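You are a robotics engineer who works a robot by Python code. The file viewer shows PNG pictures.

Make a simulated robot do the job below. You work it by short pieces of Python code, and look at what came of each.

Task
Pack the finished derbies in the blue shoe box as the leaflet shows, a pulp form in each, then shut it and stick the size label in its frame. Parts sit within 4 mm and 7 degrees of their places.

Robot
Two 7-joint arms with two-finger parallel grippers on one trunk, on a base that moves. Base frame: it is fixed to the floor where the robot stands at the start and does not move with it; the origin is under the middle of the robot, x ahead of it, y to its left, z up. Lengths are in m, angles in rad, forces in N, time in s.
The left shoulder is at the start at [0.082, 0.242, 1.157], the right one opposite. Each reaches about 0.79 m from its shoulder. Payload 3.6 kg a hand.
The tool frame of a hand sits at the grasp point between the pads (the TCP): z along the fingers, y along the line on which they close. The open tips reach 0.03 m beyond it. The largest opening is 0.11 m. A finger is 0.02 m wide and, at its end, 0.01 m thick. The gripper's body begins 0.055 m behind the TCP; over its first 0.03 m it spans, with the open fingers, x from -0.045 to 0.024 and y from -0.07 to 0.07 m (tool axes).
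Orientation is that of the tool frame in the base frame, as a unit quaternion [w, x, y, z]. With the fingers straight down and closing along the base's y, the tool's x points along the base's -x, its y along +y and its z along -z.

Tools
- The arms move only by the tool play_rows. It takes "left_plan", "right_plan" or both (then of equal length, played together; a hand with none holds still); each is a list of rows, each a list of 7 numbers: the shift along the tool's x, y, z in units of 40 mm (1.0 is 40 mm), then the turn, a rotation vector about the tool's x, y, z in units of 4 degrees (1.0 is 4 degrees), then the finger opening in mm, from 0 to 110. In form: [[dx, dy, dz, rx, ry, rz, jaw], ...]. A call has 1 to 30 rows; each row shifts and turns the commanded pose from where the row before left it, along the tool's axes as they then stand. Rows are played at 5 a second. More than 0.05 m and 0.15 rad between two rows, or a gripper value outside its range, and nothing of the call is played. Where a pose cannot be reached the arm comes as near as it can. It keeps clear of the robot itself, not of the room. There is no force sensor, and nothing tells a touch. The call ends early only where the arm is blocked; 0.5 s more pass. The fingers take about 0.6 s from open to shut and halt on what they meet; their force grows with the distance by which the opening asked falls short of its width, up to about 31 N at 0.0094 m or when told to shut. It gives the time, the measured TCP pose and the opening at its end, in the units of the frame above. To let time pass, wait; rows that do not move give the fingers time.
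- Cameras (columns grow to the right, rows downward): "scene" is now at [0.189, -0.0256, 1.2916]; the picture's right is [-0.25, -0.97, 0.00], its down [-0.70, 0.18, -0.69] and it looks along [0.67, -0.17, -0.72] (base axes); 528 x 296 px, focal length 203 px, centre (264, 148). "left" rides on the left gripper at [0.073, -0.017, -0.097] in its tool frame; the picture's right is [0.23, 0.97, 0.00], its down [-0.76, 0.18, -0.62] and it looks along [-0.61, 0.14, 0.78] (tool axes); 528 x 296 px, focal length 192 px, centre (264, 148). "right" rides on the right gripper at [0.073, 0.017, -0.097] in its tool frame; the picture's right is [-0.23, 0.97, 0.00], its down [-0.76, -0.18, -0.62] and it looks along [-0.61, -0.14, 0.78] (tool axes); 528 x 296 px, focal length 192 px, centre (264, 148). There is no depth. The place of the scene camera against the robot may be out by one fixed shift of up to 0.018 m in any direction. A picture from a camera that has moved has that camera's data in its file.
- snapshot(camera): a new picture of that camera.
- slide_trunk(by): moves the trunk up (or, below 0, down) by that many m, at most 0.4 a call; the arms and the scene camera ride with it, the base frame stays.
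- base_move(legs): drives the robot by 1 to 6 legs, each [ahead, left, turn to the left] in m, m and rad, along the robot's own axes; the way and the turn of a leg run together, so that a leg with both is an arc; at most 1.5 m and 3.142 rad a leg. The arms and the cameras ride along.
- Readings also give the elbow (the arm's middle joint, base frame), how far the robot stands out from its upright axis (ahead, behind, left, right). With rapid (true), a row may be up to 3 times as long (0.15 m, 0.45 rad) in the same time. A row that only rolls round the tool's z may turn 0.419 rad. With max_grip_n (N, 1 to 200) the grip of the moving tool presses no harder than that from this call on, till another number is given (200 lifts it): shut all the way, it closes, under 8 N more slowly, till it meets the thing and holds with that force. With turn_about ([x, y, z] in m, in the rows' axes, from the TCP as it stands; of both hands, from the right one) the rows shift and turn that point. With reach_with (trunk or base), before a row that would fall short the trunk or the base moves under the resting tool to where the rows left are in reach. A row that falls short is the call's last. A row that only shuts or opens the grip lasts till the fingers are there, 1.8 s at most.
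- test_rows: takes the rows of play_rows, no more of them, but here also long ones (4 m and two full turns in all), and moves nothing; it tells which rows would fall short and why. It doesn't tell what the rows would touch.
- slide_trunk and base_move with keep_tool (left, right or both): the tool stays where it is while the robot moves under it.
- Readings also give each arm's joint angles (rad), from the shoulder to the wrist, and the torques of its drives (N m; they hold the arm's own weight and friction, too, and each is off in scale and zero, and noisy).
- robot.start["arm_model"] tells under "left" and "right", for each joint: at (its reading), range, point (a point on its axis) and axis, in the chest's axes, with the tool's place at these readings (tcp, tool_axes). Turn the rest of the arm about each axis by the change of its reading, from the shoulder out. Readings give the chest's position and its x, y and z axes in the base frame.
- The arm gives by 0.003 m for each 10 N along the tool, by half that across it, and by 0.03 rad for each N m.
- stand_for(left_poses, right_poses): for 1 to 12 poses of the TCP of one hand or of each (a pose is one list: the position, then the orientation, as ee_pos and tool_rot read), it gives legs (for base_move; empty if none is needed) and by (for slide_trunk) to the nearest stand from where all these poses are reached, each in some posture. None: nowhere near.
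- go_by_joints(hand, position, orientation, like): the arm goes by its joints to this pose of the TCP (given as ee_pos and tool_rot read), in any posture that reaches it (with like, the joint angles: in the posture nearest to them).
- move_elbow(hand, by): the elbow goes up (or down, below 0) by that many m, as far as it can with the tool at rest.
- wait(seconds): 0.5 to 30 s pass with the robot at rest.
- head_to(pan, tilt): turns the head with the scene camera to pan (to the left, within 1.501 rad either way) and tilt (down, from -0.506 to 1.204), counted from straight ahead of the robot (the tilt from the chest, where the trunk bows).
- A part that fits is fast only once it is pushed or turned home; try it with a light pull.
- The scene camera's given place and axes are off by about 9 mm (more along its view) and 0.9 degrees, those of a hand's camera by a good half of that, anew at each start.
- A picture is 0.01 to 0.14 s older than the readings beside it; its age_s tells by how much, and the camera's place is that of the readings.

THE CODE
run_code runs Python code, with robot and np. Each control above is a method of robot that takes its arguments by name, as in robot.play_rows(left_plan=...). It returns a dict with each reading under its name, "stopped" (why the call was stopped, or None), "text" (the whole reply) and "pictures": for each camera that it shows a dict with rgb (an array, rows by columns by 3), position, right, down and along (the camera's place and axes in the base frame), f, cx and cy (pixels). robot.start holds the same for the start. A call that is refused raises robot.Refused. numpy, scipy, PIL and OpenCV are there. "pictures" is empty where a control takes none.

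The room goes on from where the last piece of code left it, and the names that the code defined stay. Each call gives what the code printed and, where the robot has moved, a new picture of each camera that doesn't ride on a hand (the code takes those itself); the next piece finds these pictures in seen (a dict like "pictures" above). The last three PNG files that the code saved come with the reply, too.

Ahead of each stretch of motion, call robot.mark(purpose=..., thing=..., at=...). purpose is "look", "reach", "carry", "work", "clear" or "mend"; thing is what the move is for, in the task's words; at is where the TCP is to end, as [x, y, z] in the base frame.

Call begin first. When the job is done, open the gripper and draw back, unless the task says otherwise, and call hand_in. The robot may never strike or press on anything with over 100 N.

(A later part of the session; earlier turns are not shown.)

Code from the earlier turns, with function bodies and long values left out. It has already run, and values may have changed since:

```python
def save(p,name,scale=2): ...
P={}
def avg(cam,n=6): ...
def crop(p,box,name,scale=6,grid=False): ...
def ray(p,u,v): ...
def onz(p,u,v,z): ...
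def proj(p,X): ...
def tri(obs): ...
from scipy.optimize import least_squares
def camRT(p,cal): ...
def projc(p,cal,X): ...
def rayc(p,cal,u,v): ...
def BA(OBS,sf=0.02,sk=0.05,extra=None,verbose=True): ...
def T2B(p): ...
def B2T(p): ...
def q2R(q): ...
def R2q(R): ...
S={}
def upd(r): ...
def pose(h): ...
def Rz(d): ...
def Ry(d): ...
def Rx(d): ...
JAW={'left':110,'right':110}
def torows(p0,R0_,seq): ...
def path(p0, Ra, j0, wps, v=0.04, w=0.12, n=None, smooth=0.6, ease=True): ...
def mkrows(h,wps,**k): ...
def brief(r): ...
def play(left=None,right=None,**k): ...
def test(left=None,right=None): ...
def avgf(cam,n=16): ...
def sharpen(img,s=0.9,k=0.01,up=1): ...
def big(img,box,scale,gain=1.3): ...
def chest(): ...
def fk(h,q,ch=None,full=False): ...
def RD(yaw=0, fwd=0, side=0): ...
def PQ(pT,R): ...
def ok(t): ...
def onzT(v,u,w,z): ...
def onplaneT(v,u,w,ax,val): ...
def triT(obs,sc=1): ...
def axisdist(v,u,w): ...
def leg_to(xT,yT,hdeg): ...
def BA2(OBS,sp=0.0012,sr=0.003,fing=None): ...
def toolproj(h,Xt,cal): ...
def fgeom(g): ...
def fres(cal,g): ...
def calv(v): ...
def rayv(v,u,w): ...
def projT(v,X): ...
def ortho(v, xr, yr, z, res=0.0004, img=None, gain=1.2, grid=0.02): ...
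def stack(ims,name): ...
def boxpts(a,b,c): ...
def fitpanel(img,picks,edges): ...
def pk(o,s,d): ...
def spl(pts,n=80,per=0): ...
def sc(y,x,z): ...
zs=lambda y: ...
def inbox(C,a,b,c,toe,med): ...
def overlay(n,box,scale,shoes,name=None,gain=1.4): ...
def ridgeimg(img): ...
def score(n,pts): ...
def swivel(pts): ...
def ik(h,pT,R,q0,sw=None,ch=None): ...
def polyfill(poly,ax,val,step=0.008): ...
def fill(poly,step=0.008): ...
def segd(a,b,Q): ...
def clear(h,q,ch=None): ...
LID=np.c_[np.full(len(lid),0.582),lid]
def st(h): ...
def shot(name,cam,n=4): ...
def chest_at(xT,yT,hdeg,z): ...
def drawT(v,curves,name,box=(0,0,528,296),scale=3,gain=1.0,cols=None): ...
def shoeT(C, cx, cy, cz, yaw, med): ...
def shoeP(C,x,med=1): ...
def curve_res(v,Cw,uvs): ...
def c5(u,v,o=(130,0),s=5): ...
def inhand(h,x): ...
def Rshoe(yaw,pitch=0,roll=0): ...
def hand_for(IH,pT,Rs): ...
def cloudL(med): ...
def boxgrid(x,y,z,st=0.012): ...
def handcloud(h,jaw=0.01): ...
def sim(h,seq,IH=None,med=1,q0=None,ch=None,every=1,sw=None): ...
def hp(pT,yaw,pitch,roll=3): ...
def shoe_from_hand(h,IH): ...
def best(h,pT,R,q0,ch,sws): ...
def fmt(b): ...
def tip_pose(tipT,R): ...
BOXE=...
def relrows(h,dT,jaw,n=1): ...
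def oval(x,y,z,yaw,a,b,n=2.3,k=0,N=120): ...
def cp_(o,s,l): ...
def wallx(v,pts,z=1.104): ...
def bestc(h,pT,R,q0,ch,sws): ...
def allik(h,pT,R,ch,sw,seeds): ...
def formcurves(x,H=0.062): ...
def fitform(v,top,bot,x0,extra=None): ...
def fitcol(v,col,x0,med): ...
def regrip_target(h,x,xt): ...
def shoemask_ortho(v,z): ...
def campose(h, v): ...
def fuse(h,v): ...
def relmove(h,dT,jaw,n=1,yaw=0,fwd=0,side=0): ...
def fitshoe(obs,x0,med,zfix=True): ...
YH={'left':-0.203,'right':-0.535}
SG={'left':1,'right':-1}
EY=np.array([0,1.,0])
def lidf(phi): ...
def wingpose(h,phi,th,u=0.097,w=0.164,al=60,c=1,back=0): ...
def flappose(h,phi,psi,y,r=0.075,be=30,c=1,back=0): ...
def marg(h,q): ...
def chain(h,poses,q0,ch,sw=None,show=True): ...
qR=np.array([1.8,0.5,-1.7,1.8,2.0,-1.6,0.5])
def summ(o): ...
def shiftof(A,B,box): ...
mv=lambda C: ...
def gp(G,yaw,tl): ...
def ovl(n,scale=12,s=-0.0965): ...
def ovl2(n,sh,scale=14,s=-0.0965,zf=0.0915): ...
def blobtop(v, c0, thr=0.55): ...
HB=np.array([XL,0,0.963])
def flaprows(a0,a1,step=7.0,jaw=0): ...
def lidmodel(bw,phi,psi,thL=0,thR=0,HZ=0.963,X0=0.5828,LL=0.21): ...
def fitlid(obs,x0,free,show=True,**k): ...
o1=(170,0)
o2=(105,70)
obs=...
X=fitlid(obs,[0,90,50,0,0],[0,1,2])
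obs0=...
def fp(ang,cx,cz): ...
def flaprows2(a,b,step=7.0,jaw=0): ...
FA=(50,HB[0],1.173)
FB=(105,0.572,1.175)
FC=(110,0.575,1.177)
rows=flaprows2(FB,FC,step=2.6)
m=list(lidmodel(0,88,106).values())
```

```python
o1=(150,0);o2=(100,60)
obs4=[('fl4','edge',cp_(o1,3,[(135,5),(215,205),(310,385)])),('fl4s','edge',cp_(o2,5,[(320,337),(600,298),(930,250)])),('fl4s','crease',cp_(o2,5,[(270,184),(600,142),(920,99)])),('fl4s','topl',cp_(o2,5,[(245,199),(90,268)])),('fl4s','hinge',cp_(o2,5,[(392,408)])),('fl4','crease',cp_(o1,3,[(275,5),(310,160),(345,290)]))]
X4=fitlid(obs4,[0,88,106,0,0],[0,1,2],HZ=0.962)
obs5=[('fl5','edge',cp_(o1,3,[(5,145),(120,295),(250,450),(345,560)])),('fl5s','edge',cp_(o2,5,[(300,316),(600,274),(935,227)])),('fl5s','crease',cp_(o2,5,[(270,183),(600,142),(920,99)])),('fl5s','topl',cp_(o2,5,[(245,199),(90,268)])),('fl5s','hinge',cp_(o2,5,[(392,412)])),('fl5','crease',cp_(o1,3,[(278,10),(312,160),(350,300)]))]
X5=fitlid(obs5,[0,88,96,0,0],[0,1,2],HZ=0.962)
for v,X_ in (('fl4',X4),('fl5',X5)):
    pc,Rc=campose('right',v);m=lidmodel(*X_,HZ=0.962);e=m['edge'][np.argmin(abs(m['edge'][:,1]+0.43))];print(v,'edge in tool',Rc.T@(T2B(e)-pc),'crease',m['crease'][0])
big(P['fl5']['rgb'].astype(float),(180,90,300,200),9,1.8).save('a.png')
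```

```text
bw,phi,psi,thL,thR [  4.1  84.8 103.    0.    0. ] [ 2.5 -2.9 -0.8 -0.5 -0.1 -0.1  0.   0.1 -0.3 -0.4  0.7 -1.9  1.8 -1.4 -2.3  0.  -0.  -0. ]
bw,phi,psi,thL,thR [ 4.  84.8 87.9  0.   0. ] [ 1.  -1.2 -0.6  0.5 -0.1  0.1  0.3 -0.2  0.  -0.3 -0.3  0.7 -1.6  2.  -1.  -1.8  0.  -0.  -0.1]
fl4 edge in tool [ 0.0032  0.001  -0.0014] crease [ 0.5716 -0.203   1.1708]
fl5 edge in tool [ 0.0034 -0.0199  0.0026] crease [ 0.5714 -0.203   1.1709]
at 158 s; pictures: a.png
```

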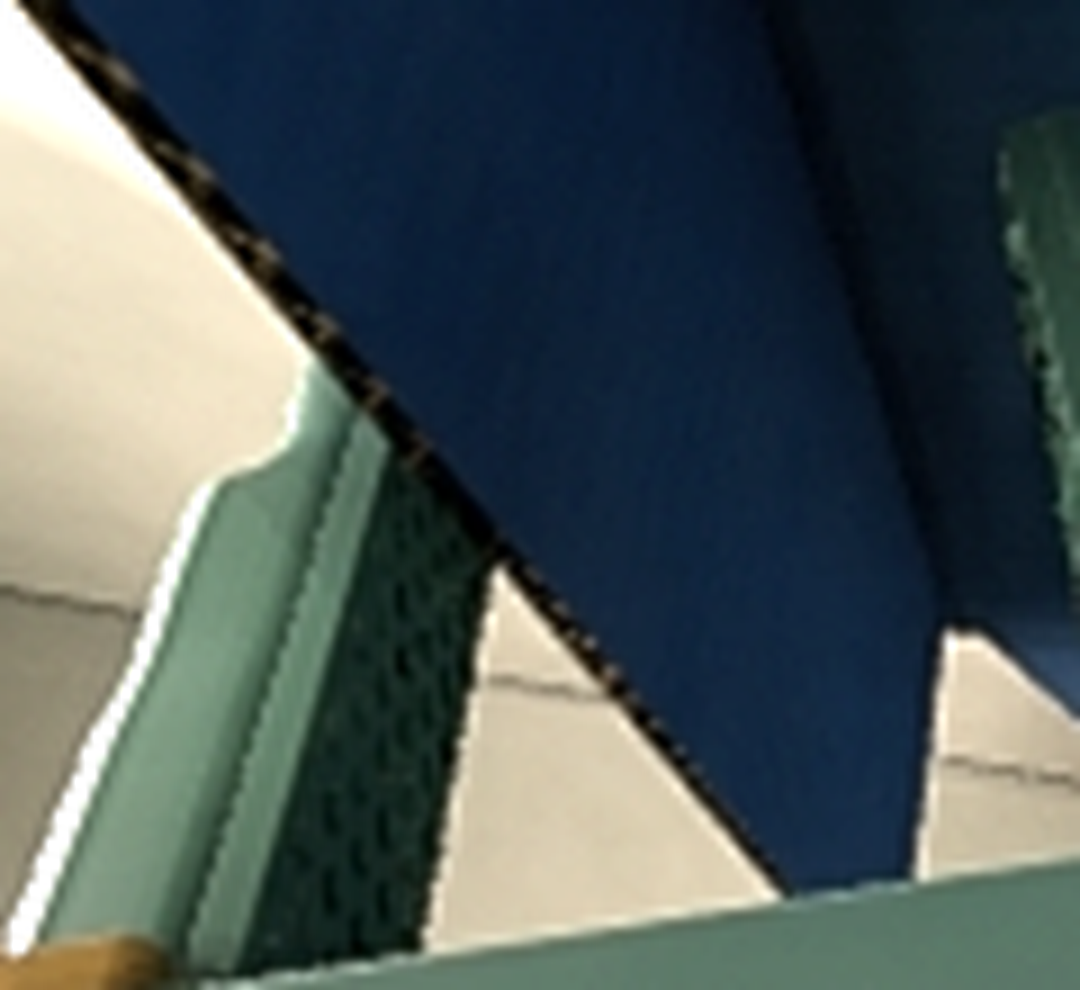

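```python
r=play(right=[[0,0,0,0,0,0,96],[0,0,0,0,0,0,96]])
shot('fl6','right',4);shot('fl6s','scene',6)
m=list(lidmodel(4,84.8,78,HZ=0.962).values())
drawT('fl6',m,'a.png',box=(100,0,450,230),scale=3,gain=2.0)
drawT('fl6s',m+[np.concatenate(BOXE)],'b.png',box=(100,60,350,180),scale=5,gain=1.5)
```

```text
t 158.6 stopped None
left T [0.2904 0.0935 1.349 ] open 0.0302 q [0.871, 2.234, -0.574, 2.25, 2.599, -1.696, -1.871] elbT [-0.0272  0.133   1.5202]
right T [ 0.494  -0.4303  1.1459] open 0.096 q [1.004, 0.632, -1.922, 1.92, -0.819, -1.525, 0.86] elbT [ 0.3061 -0.7667  1.2258]
["right joints allow a turn about the tool's z of: [2.443, -4.363]"]
at 159 s; pictures: scene, a.png, b.png
```

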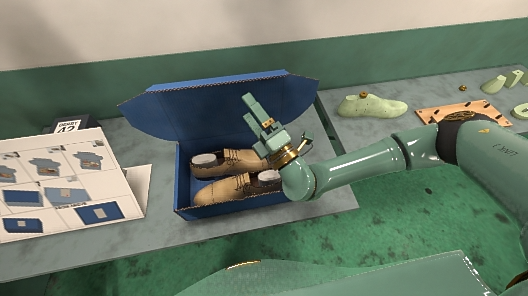

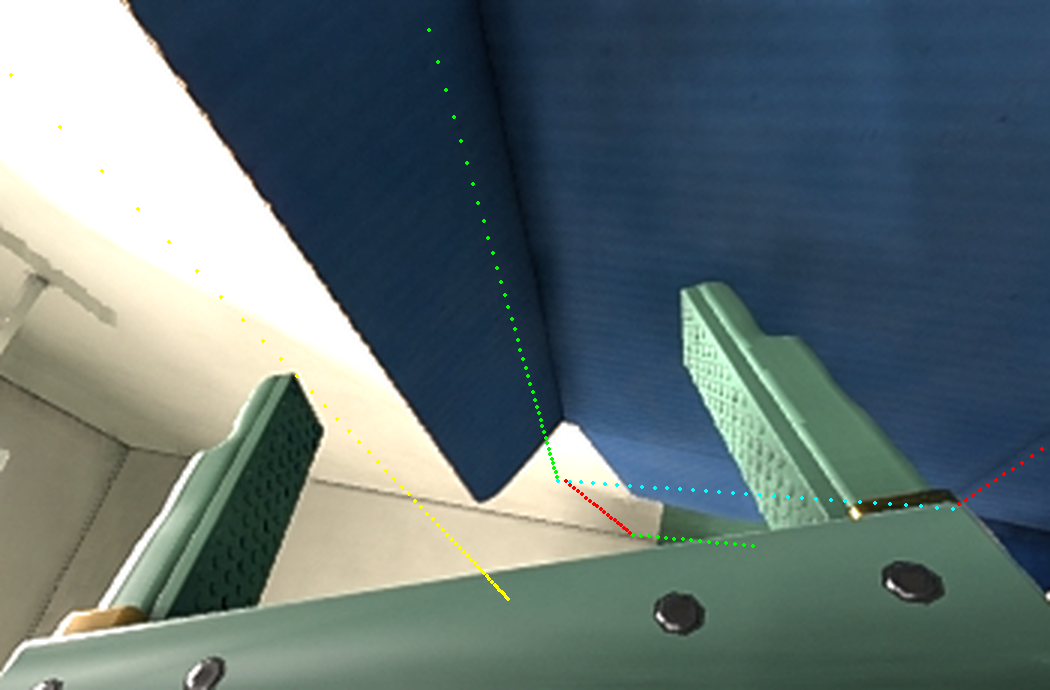

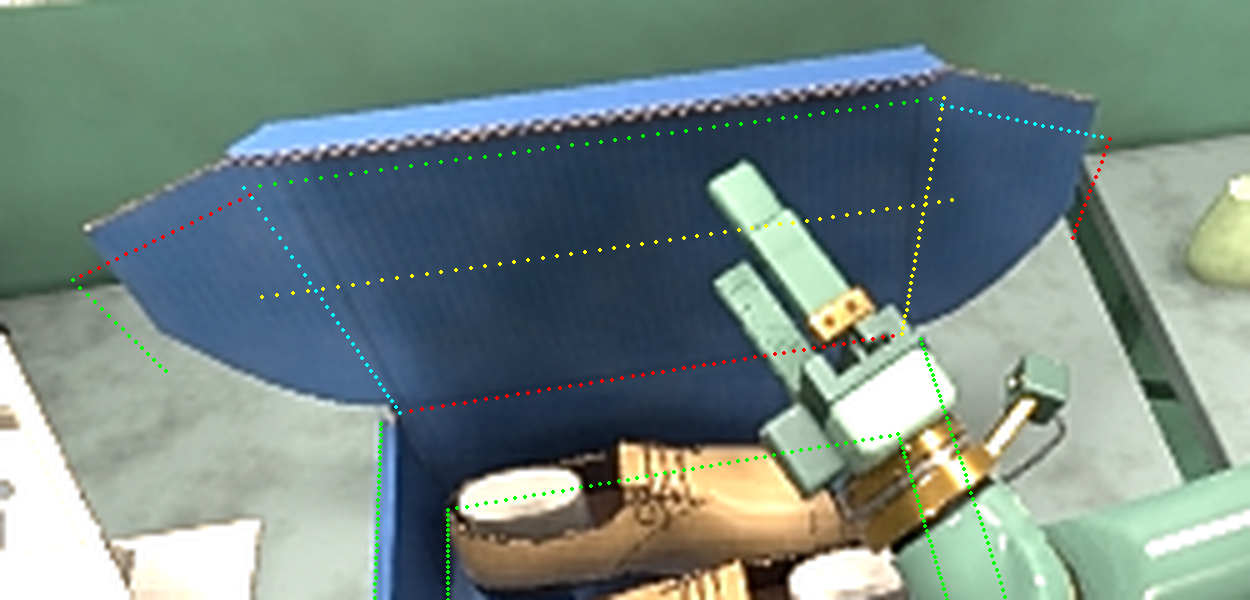

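```python
o1=(100,0);o2=(100,60)
obs6=[('fl6','edge',cp_(o1,3,[(128,2),(272,208),(380,360),(470,490)])),('fl6','crease',cp_(o1,3,[(480,5),(510,160),(540,300),(560,410)])),('fl6s','edge',cp_(o2,5,[(250,159),(600,121),(925,80)])),('fl6s','crease',cp_(o2,5,[(275,126),(600,86),(915,47)])),('fl6s','topl',cp_(o2,5,[(210,169),(95,223)])),('fl6s','topr',cp_(o2,5,[(960,71),(1085,99)])),('fl6s','hinge',cp_(o2,5,[(392,407)])),('fl6','hinge',cp_(o1,3,[(965,485),(1045,428)]))]
X6=fitlid(obs6,[3,98,75,0,0],[0,1,2],HZ=0.962)
m=list(lidmodel(*X6,HZ=0.962).values())
drawT('fl6',m,'a.png',box=(100,0,450,230),scale=3,gain=2.0)
drawT('fl6s',m+[np.concatenate(BOXE)],'b.png',box=(100,50,350,230),scale=5,gain=1.5)
print(m[1][0],m[2][0])
```

```text
bw,phi,psi,thL,thR [ 8.  92.8 63.8  0.   0. ] [-0.1  0.3  1.2  1.2 -2.2 -2.3 -1.5 -2.  -1.1  0.1  0.1 -1.1 -1.1 -1.2 -0.1  1.3  0.3 -0.5  1.9 -0.7 -0.9  0.1 -0.1 -0.1]
[ 0.6085 -0.203   1.1707] [ 0.5385 -0.222   1.2094]
at 159 s; pictures: a.png, b.png
```

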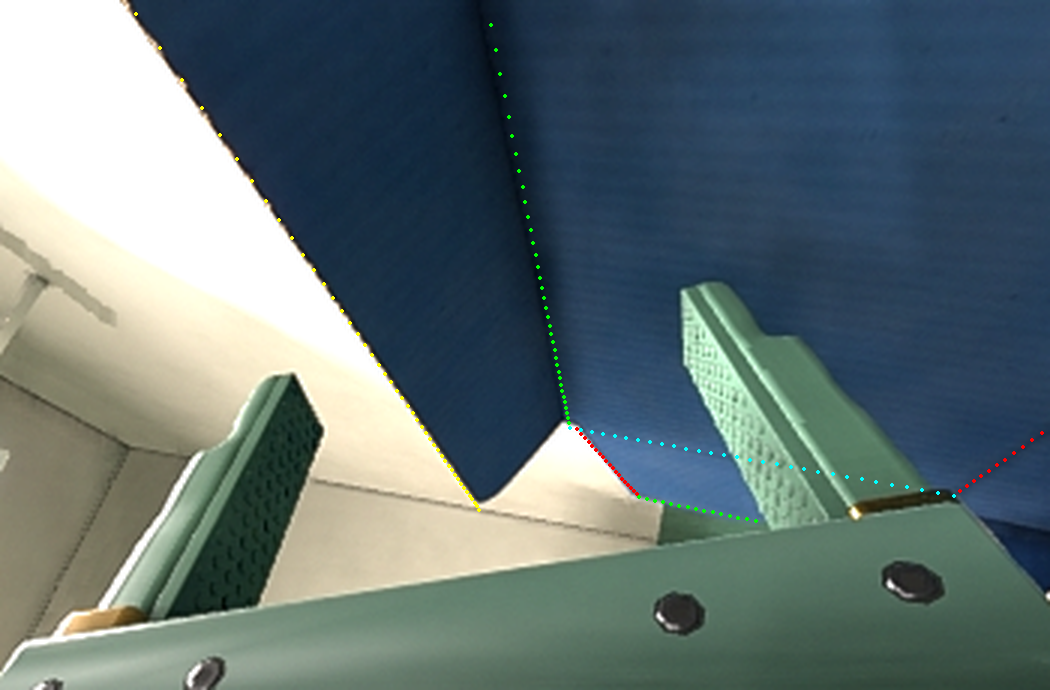

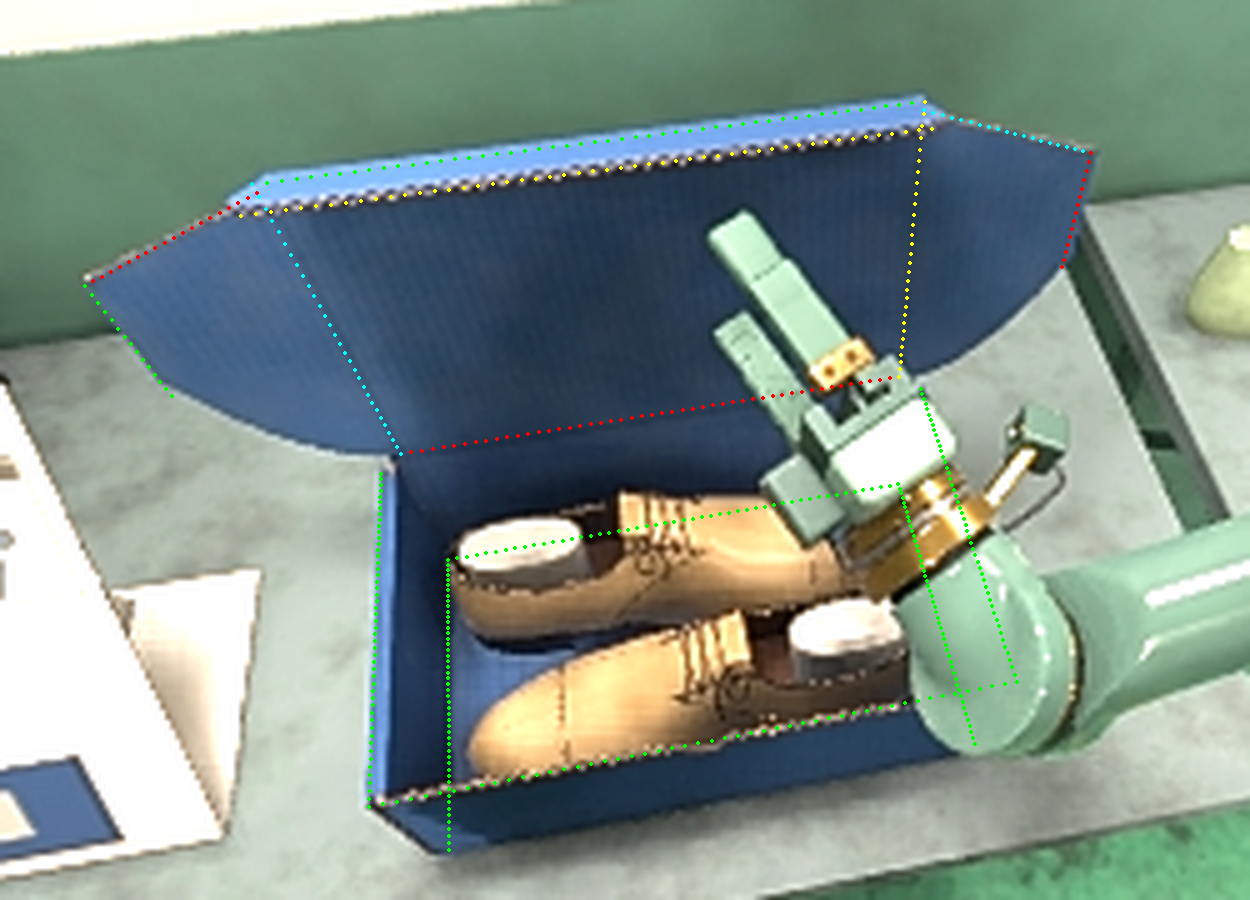

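```python
shot('fl6','right',10);shot('fl6s','scene',12)
a=big(P['fl6']['rgb'].astype(float),(380,100,528,260),6,2.5);a.save('a.png')
stack([big(P[k]['rgb'].astype(float),(160,125,215,165),14,2.0) for k in ('fl0s','fl6s')],'b.png')
# earlier close views of the back corners
stack([big(P['f1d']['rgb'].astype(float),(0,60,300,240),4,2.5),big(P['g1']['rgb'].astype(float),(0,0,260,120),4,2.5)],'c.png')
```

```text
at 159 s; pictures: a.png, b.png, c.png
```

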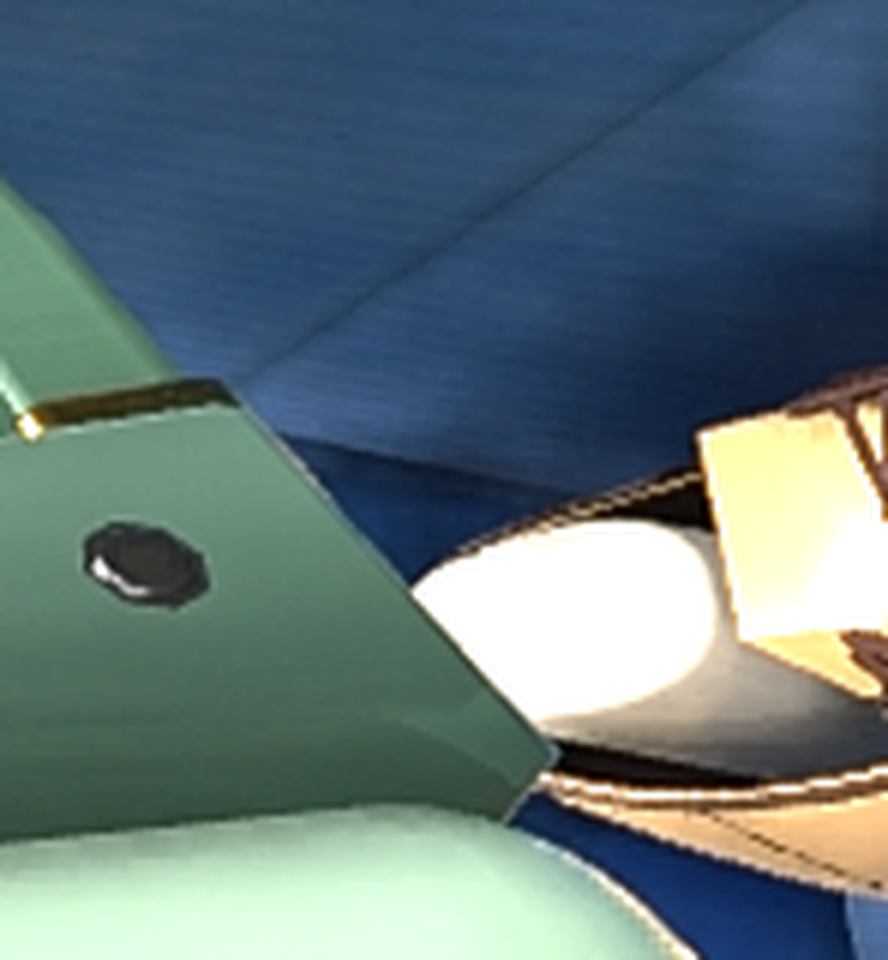

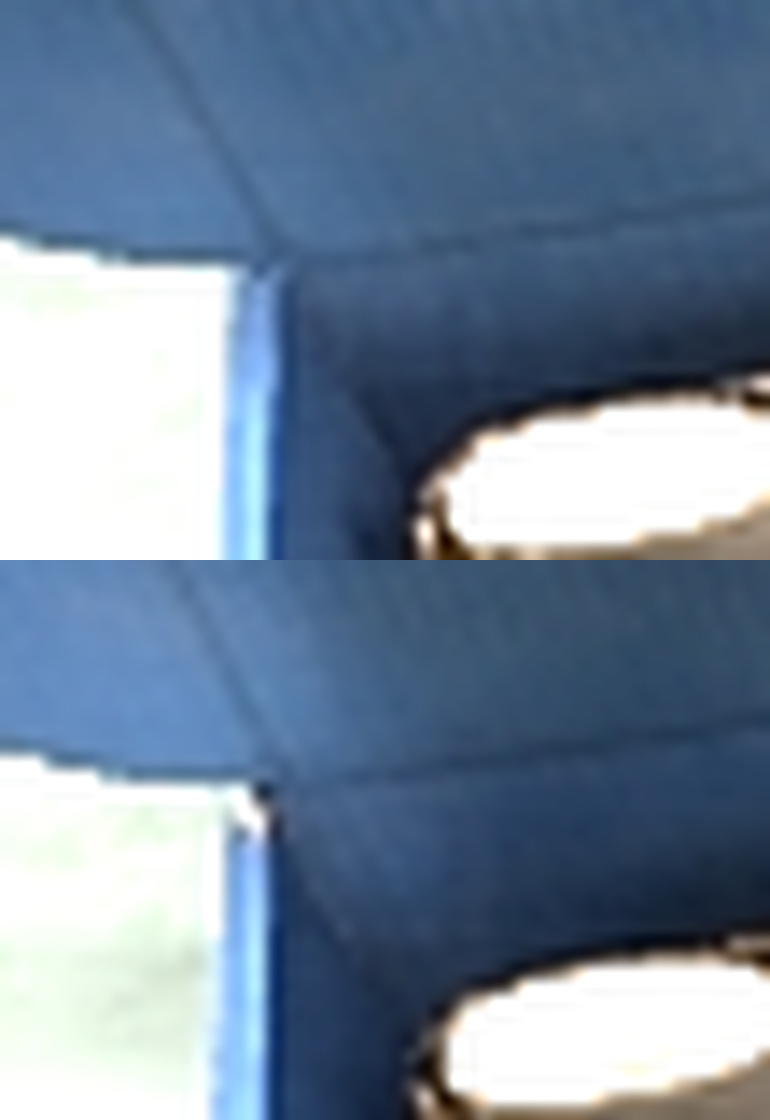

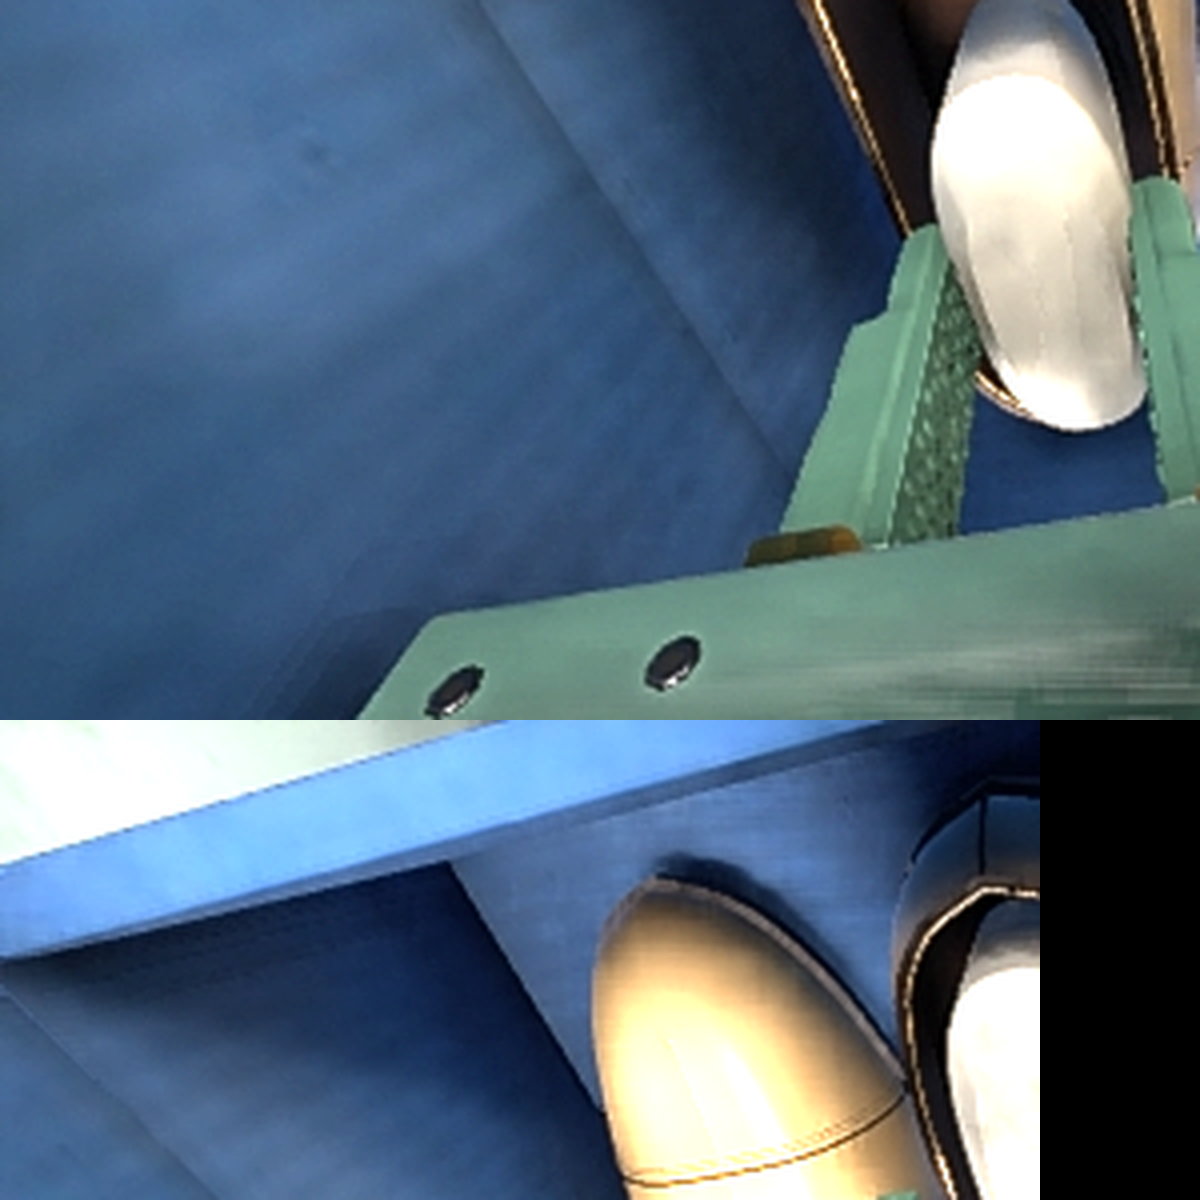

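```python
def setlid(X_):
    global LID
    H=lidmodel(*X_,HZ=0.962);pts=[]
    def quad(a,b,n=14): return np.concatenate([np.linspace(u,v_,n) for u,v_ in zip(a,b)])
    rs=lambda C,n:np.linspace(C[0],C[-1],n)
    pts=[quad(rs(H['hinge'],40),rs(H['crease'],40),26),quad(rs(H['crease'],40),rs(H['edge'],40),11)]
    for s_ in 'lr':
        pts.append(quad(rs(H['root'+s_],22),rs(H['out'+s_][::-1],22),13))
    LID=np.concatenate(pts)
setlid(X6)
p,R=pose('right');RS=RD(90,0,20)
wps=[(T2B([0.475,-0.44,1.19]),RD(90,85,24),74),(T2B([0.505,-0.45,1.262]),RD(90,45,22),56),(T2B([0.565,-0.455,1.272]),RD(90,8,20),54),(T2B([0.595,-0.455,1.25]),RS,54)]
JAW['right']=96
sim('right',path(p,R,96,wps,v=0.04,w=0.135),every=2)
rows=mkrows('right',wps,v=0.04,w=0.135);t=test(None,rows)
chain('right',[(np.array([0.595,-0.455,z]),RS) for z in (1.25,1.2,1.16)],qR,None,-80);
```

```text
0 [ 0.491 -0.432  1.153] e0.0 q[ 1.02  0.66 -1.91  2.   -0.74 -1.5   0.81] sw-90 arm lid[0.347 0.233 0.12 ] leaf[0.747 0.489] hand 0.030 box 0.105 wall 0.324
 2 [ 0.479 -0.438  1.18 ] e0.0 q[ 1.1   0.74 -1.86  2.25 -0.36 -1.46  0.64] sw-92 arm lid[0.365 0.233 0.115] leaf[0.758 0.516] hand 0.030 box 0.158 wall 0.348
 4 [ 0.482 -0.442  1.207] e0.0 q[ 1.24  0.78 -1.75  2.39  0.13 -1.46  0.54] sw-92 arm lid[0.375 0.229 0.108] leaf[0.762 0.533] hand 0.029 box 0.206 wall 0.337
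 6 [ 0.493 -0.446  1.234] e0.0 q[ 1.44  0.8  -1.66  2.4   0.66 -1.41  0.47] sw-90 arm lid[0.385 0.227 0.104] leaf[0.764 0.545] hand 0.036 box 0.233 wall 0.319
 8 [ 0.505 -0.45   1.259] e0.0 q[ 1.62  0.79 -1.6   2.29  1.16 -1.32  0.33] sw-88 arm lid[0.398 0.235 0.112] leaf[0.765 0.559] hand 0.031 box 0.259 wall 0.305
10 [ 0.528 -0.452  1.266] e0.0 q[ 1.7   0.74 -1.57  2.06  1.61 -1.31  0.11] sw-88 arm lid[0.394 0.232 0.109] leaf[0.764 0.562] hand 0.024 box 0.265 wall 0.283
12 [ 0.552 -0.454  1.27 ] e0.0 q[ 1.73  0.64 -1.55  1.76  2.01 -1.43 -0.07] sw-89 arm lid[0.374 0.235 0.112] leaf[0.76  0.564] hand 0.023 box 0.272 wall 0.263
14 [ 0.585 -0.455  1.257] e0.0 q[ 1.7   0.49 -1.55  1.39  2.31 -1.61 -0.21] sw-89 arm lid[0.334 0.226 0.111] leaf[0.739 0.558] hand 0.018 box 0.262 wall 0.221
15 [ 0.595 -0.455  1.25 ] e0.0 q[ 1.68  0.45 -1.55  1.29  2.36 -1.66 -0.24] sw-90 arm lid[0.321 0.221 0.11 ] leaf[0.73  0.555] hand 0.018 box 0.256 wall 0.208
16 rows: every row is in reach
    [ 0.595 -0.455  1.25 ] [ 1.79  0.44 -1.74  1.29  2.45 -1.52 -0.34] e0.0 m0.41 sw-80
    [ 0.595 -0.455  1.2  ] [ 1.7   0.45 -1.76  1.3   2.36 -1.42 -0.38] e0.0 m0.51 sw-80
    [ 0.595 -0.455  1.16 ] [ 1.63  0.44 -1.77  1.29  2.29 -1.35 -0.42] e0.0 m0.58 sw-80
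at 159 s; pictures: scene
```

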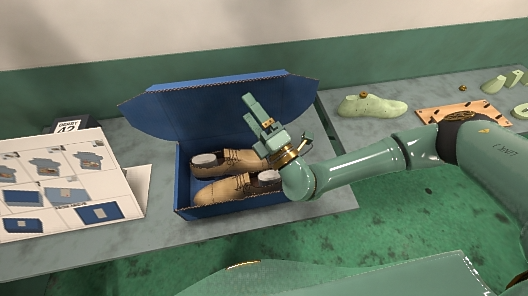

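```python
robot.mark(purpose='work',thing='front flap of the lid',at=list(map(float,T2B([0.59,-0.455,1.163]))))
wps2=wps+[(T2B([0.595,-0.455,1.205]),RS,54)]
rows=mkrows('right',wps2,v=0.036,w=0.135)
r=play(right=rows)
shot('fl7','right',4);shot('fl7s','scene',6)
m=list(lidmodel(7,94,90,HZ=0.962).values())
drawT('fl7',m,'a.png',box=(100,0,450,230),scale=3,gain=1.5)
drawT('fl7s',m+[np.concatenate(BOXE)],'b.png',box=(100,30,350,210),scale=5,gain=1.5)
```

```text
t 162.6 stopped None
left T [0.29   0.0934 1.349 ] open 0.0302 q [0.873, 2.229, -0.586, 2.255, 2.587, -1.689, -1.871] elbT [-0.0287  0.1362  1.5216]
right T [ 0.5941 -0.455   1.2065] open 0.0547 q [1.595, 0.457, -1.562, 1.299, 2.271, -1.573, -0.295] elbT [ 0.382  -0.7181  1.3809]
["right joints allow a turn about the tool's z of: [3.665, -2.967]"]
at 163 s; pictures: scene, a.png, b.png
```

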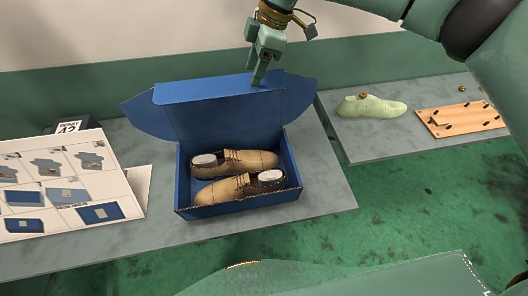

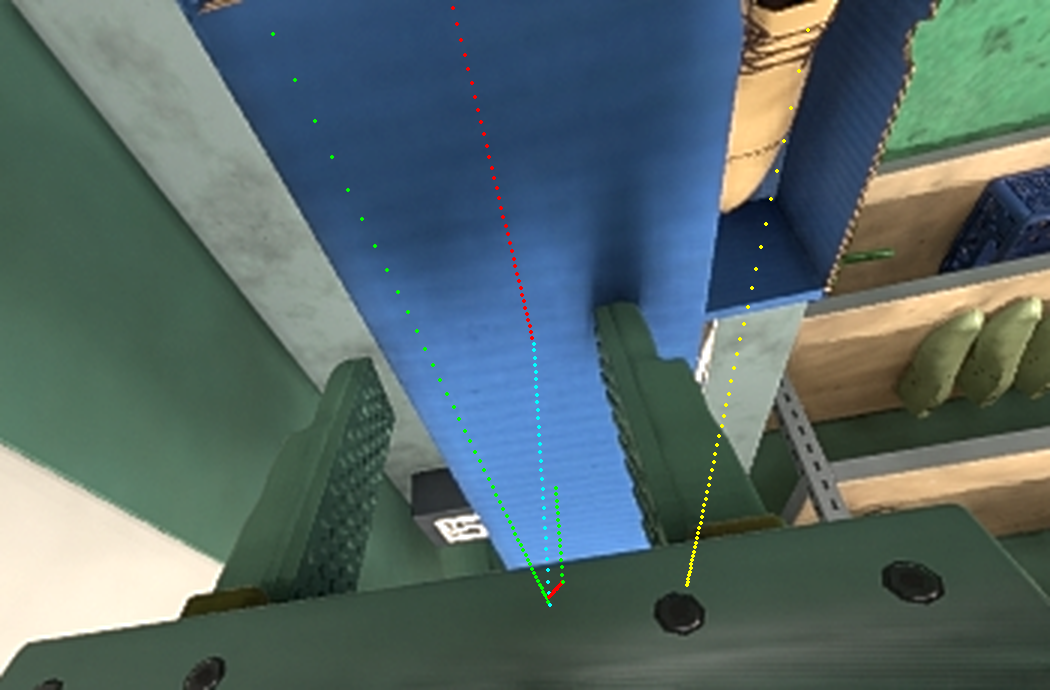

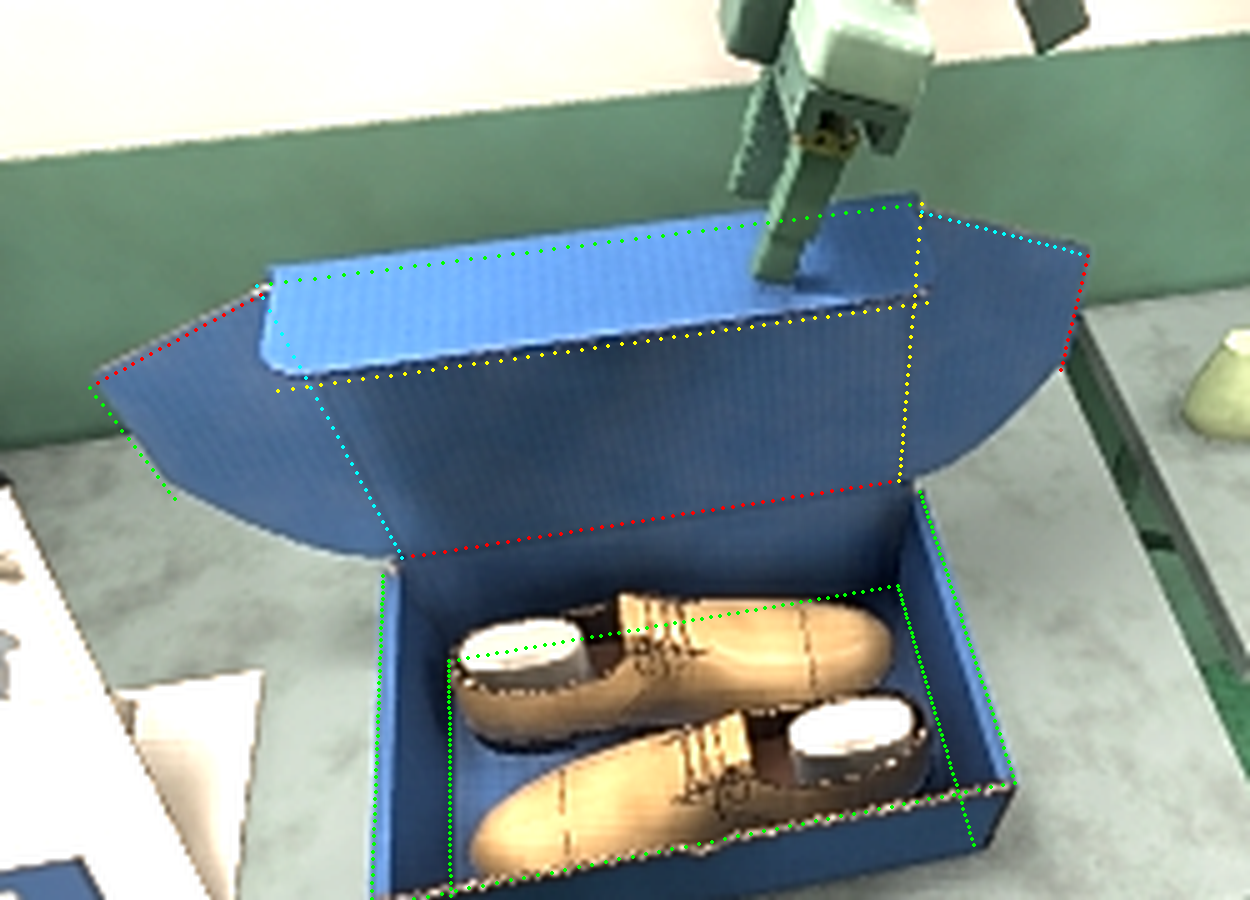

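```python
p,R=pose('right')
seq=[([0.003,0,0],60),([0.003,0,-0.011],60),([0.0,0,-0.021],54),([-0.004,0,-0.030],46),([-0.007,0,-0.0375],41),([-0.016,0,-0.0375],41),([-0.026,0,-0.037],41)]
rows=torows(p,R,[(p+T2B(d),R,j) for d,j in seq])
r=play(right=rows)
shot('fl8','right',4);shot('fl8s','scene',6)
m=list(lidmodel(3,89,133,HZ=0.962).values())
drawT('fl8',m,'a.png',box=(100,0,450,230),scale=3,gain=1.5)
drawT('fl8s',m+[np.concatenate(BOXE)],'b.png',box=(100,30,350,210),scale=5,gain=1.5)
```

```text
t 164.4 stopped None
left T [0.2901 0.0936 1.3494] open 0.0302 q [0.869, 2.236, -0.571, 2.248, 2.604, -1.7, -1.873] elbT [-0.0273  0.1343  1.519 ]
right T [ 0.5678 -0.4547  1.1721] open 0.0431 q [1.564, 0.525, -1.613, 1.459, 2.182, -1.447, -0.26] elbT [ 0.3756 -0.7352  1.3673]
["right joints allow a turn about the tool's z of: [3.84, -2.967]"]
at 164 s; pictures: scene, a.png, b.png
```

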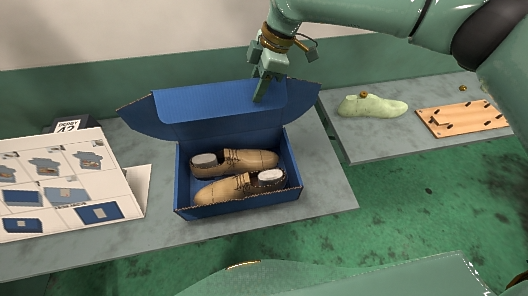

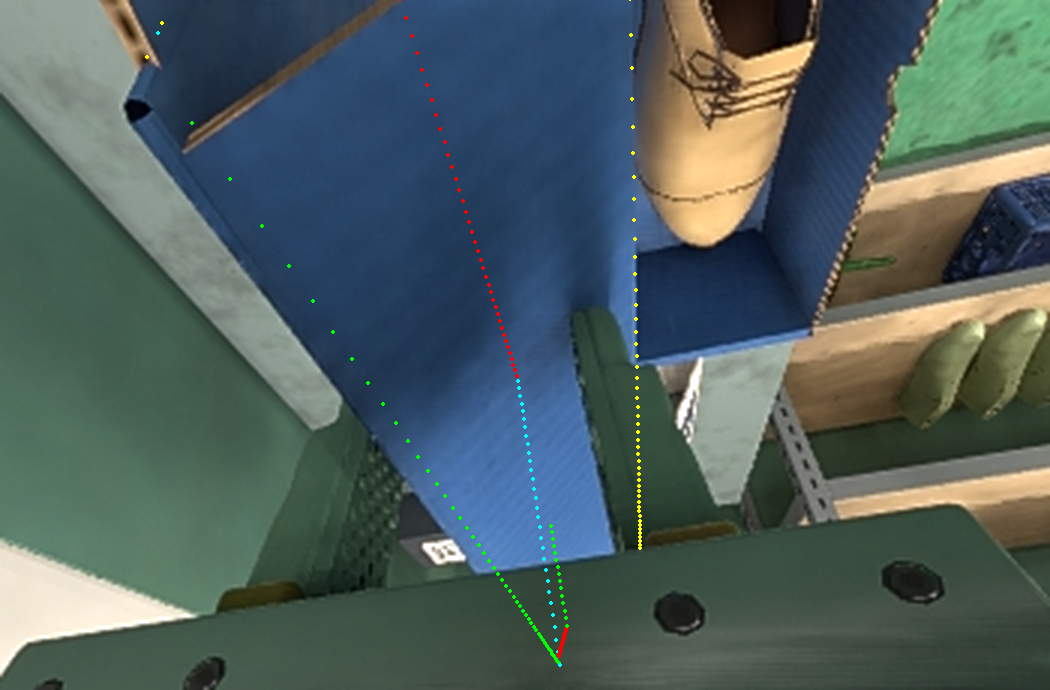

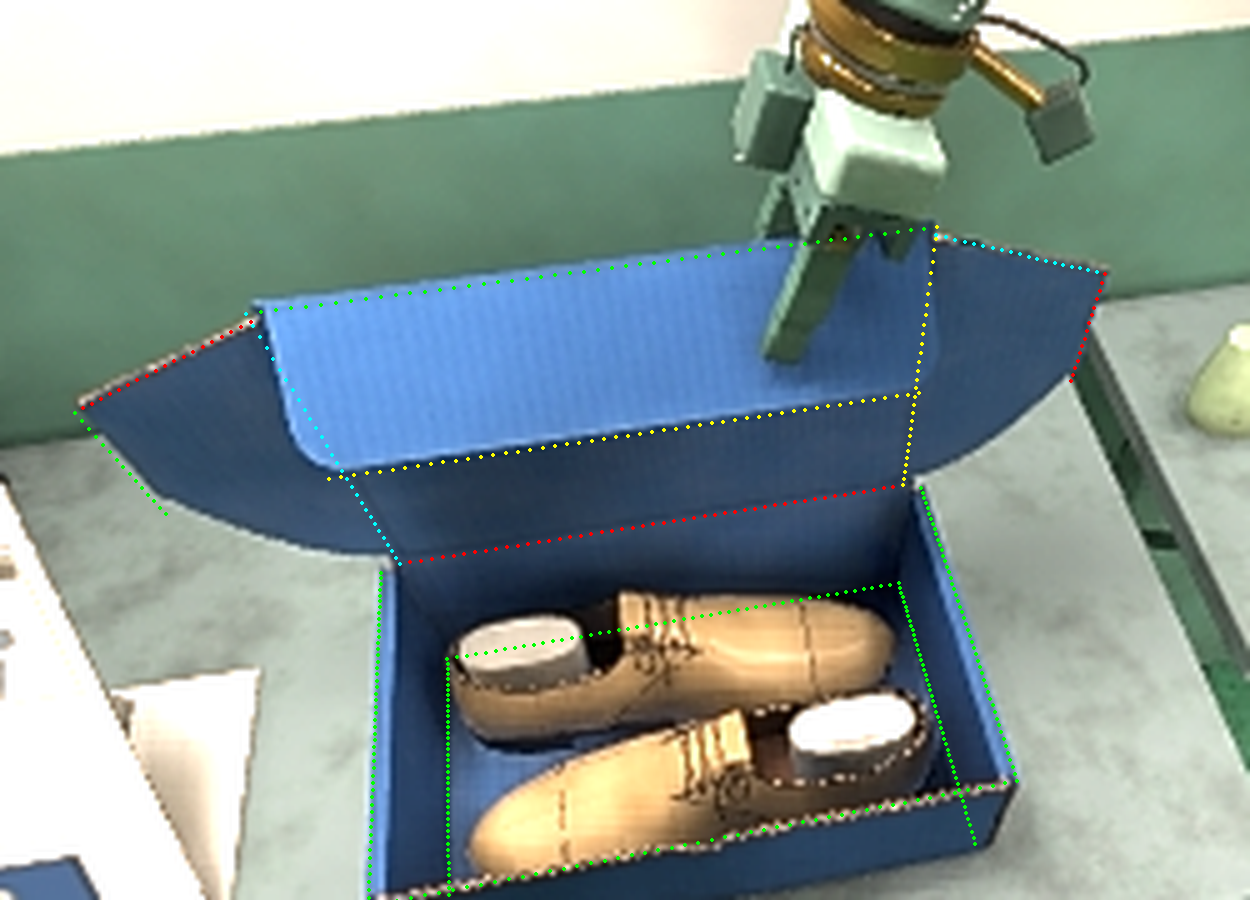

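```python
p,R=pose('right')
robot.mark(purpose='clear',thing='front flap of the lid',at=list(map(float,p+T2B([0,0,0.07]))))
seq=[([0.0,0,0.003],54),([0.0,0,0.014],62),([0.0,0,0.03],62),([0,0,0.05],62),([0,-0.004,0.072],56)]
r=play(right=torows(p,R,[(p+T2B(d),R,j) for d,j in seq]))
shot('fl9','right',4);shot('fl9s','scene',6)
m=list(lidmodel(6,91,90,HZ=0.962).values())
drawT('fl9',m,'a.png',box=(100,0,450,230),scale=3,gain=1.5)
drawT('fl9s',m+[np.concatenate(BOXE)],'b.png',box=(100,30,350,210),scale=5,gain=1.5)
```

```text
t 166.4 stopped None
left T [0.2904 0.0935 1.3491] open 0.0302 q [0.869, 2.236, -0.571, 2.248, 2.602, -1.698, -1.871] elbT [-0.0273  0.1343  1.519 ]
right T [ 0.5687 -0.4594  1.2404] open 0.0573 q [1.688, 0.532, -1.583, 1.459, 2.321, -1.583, -0.19] elbT [ 0.3696 -0.7387  1.4038]
["right joints allow a turn about the tool's z of: [3.665, -3.491]"]
at 166 s; pictures: scene, a.png, b.png
```

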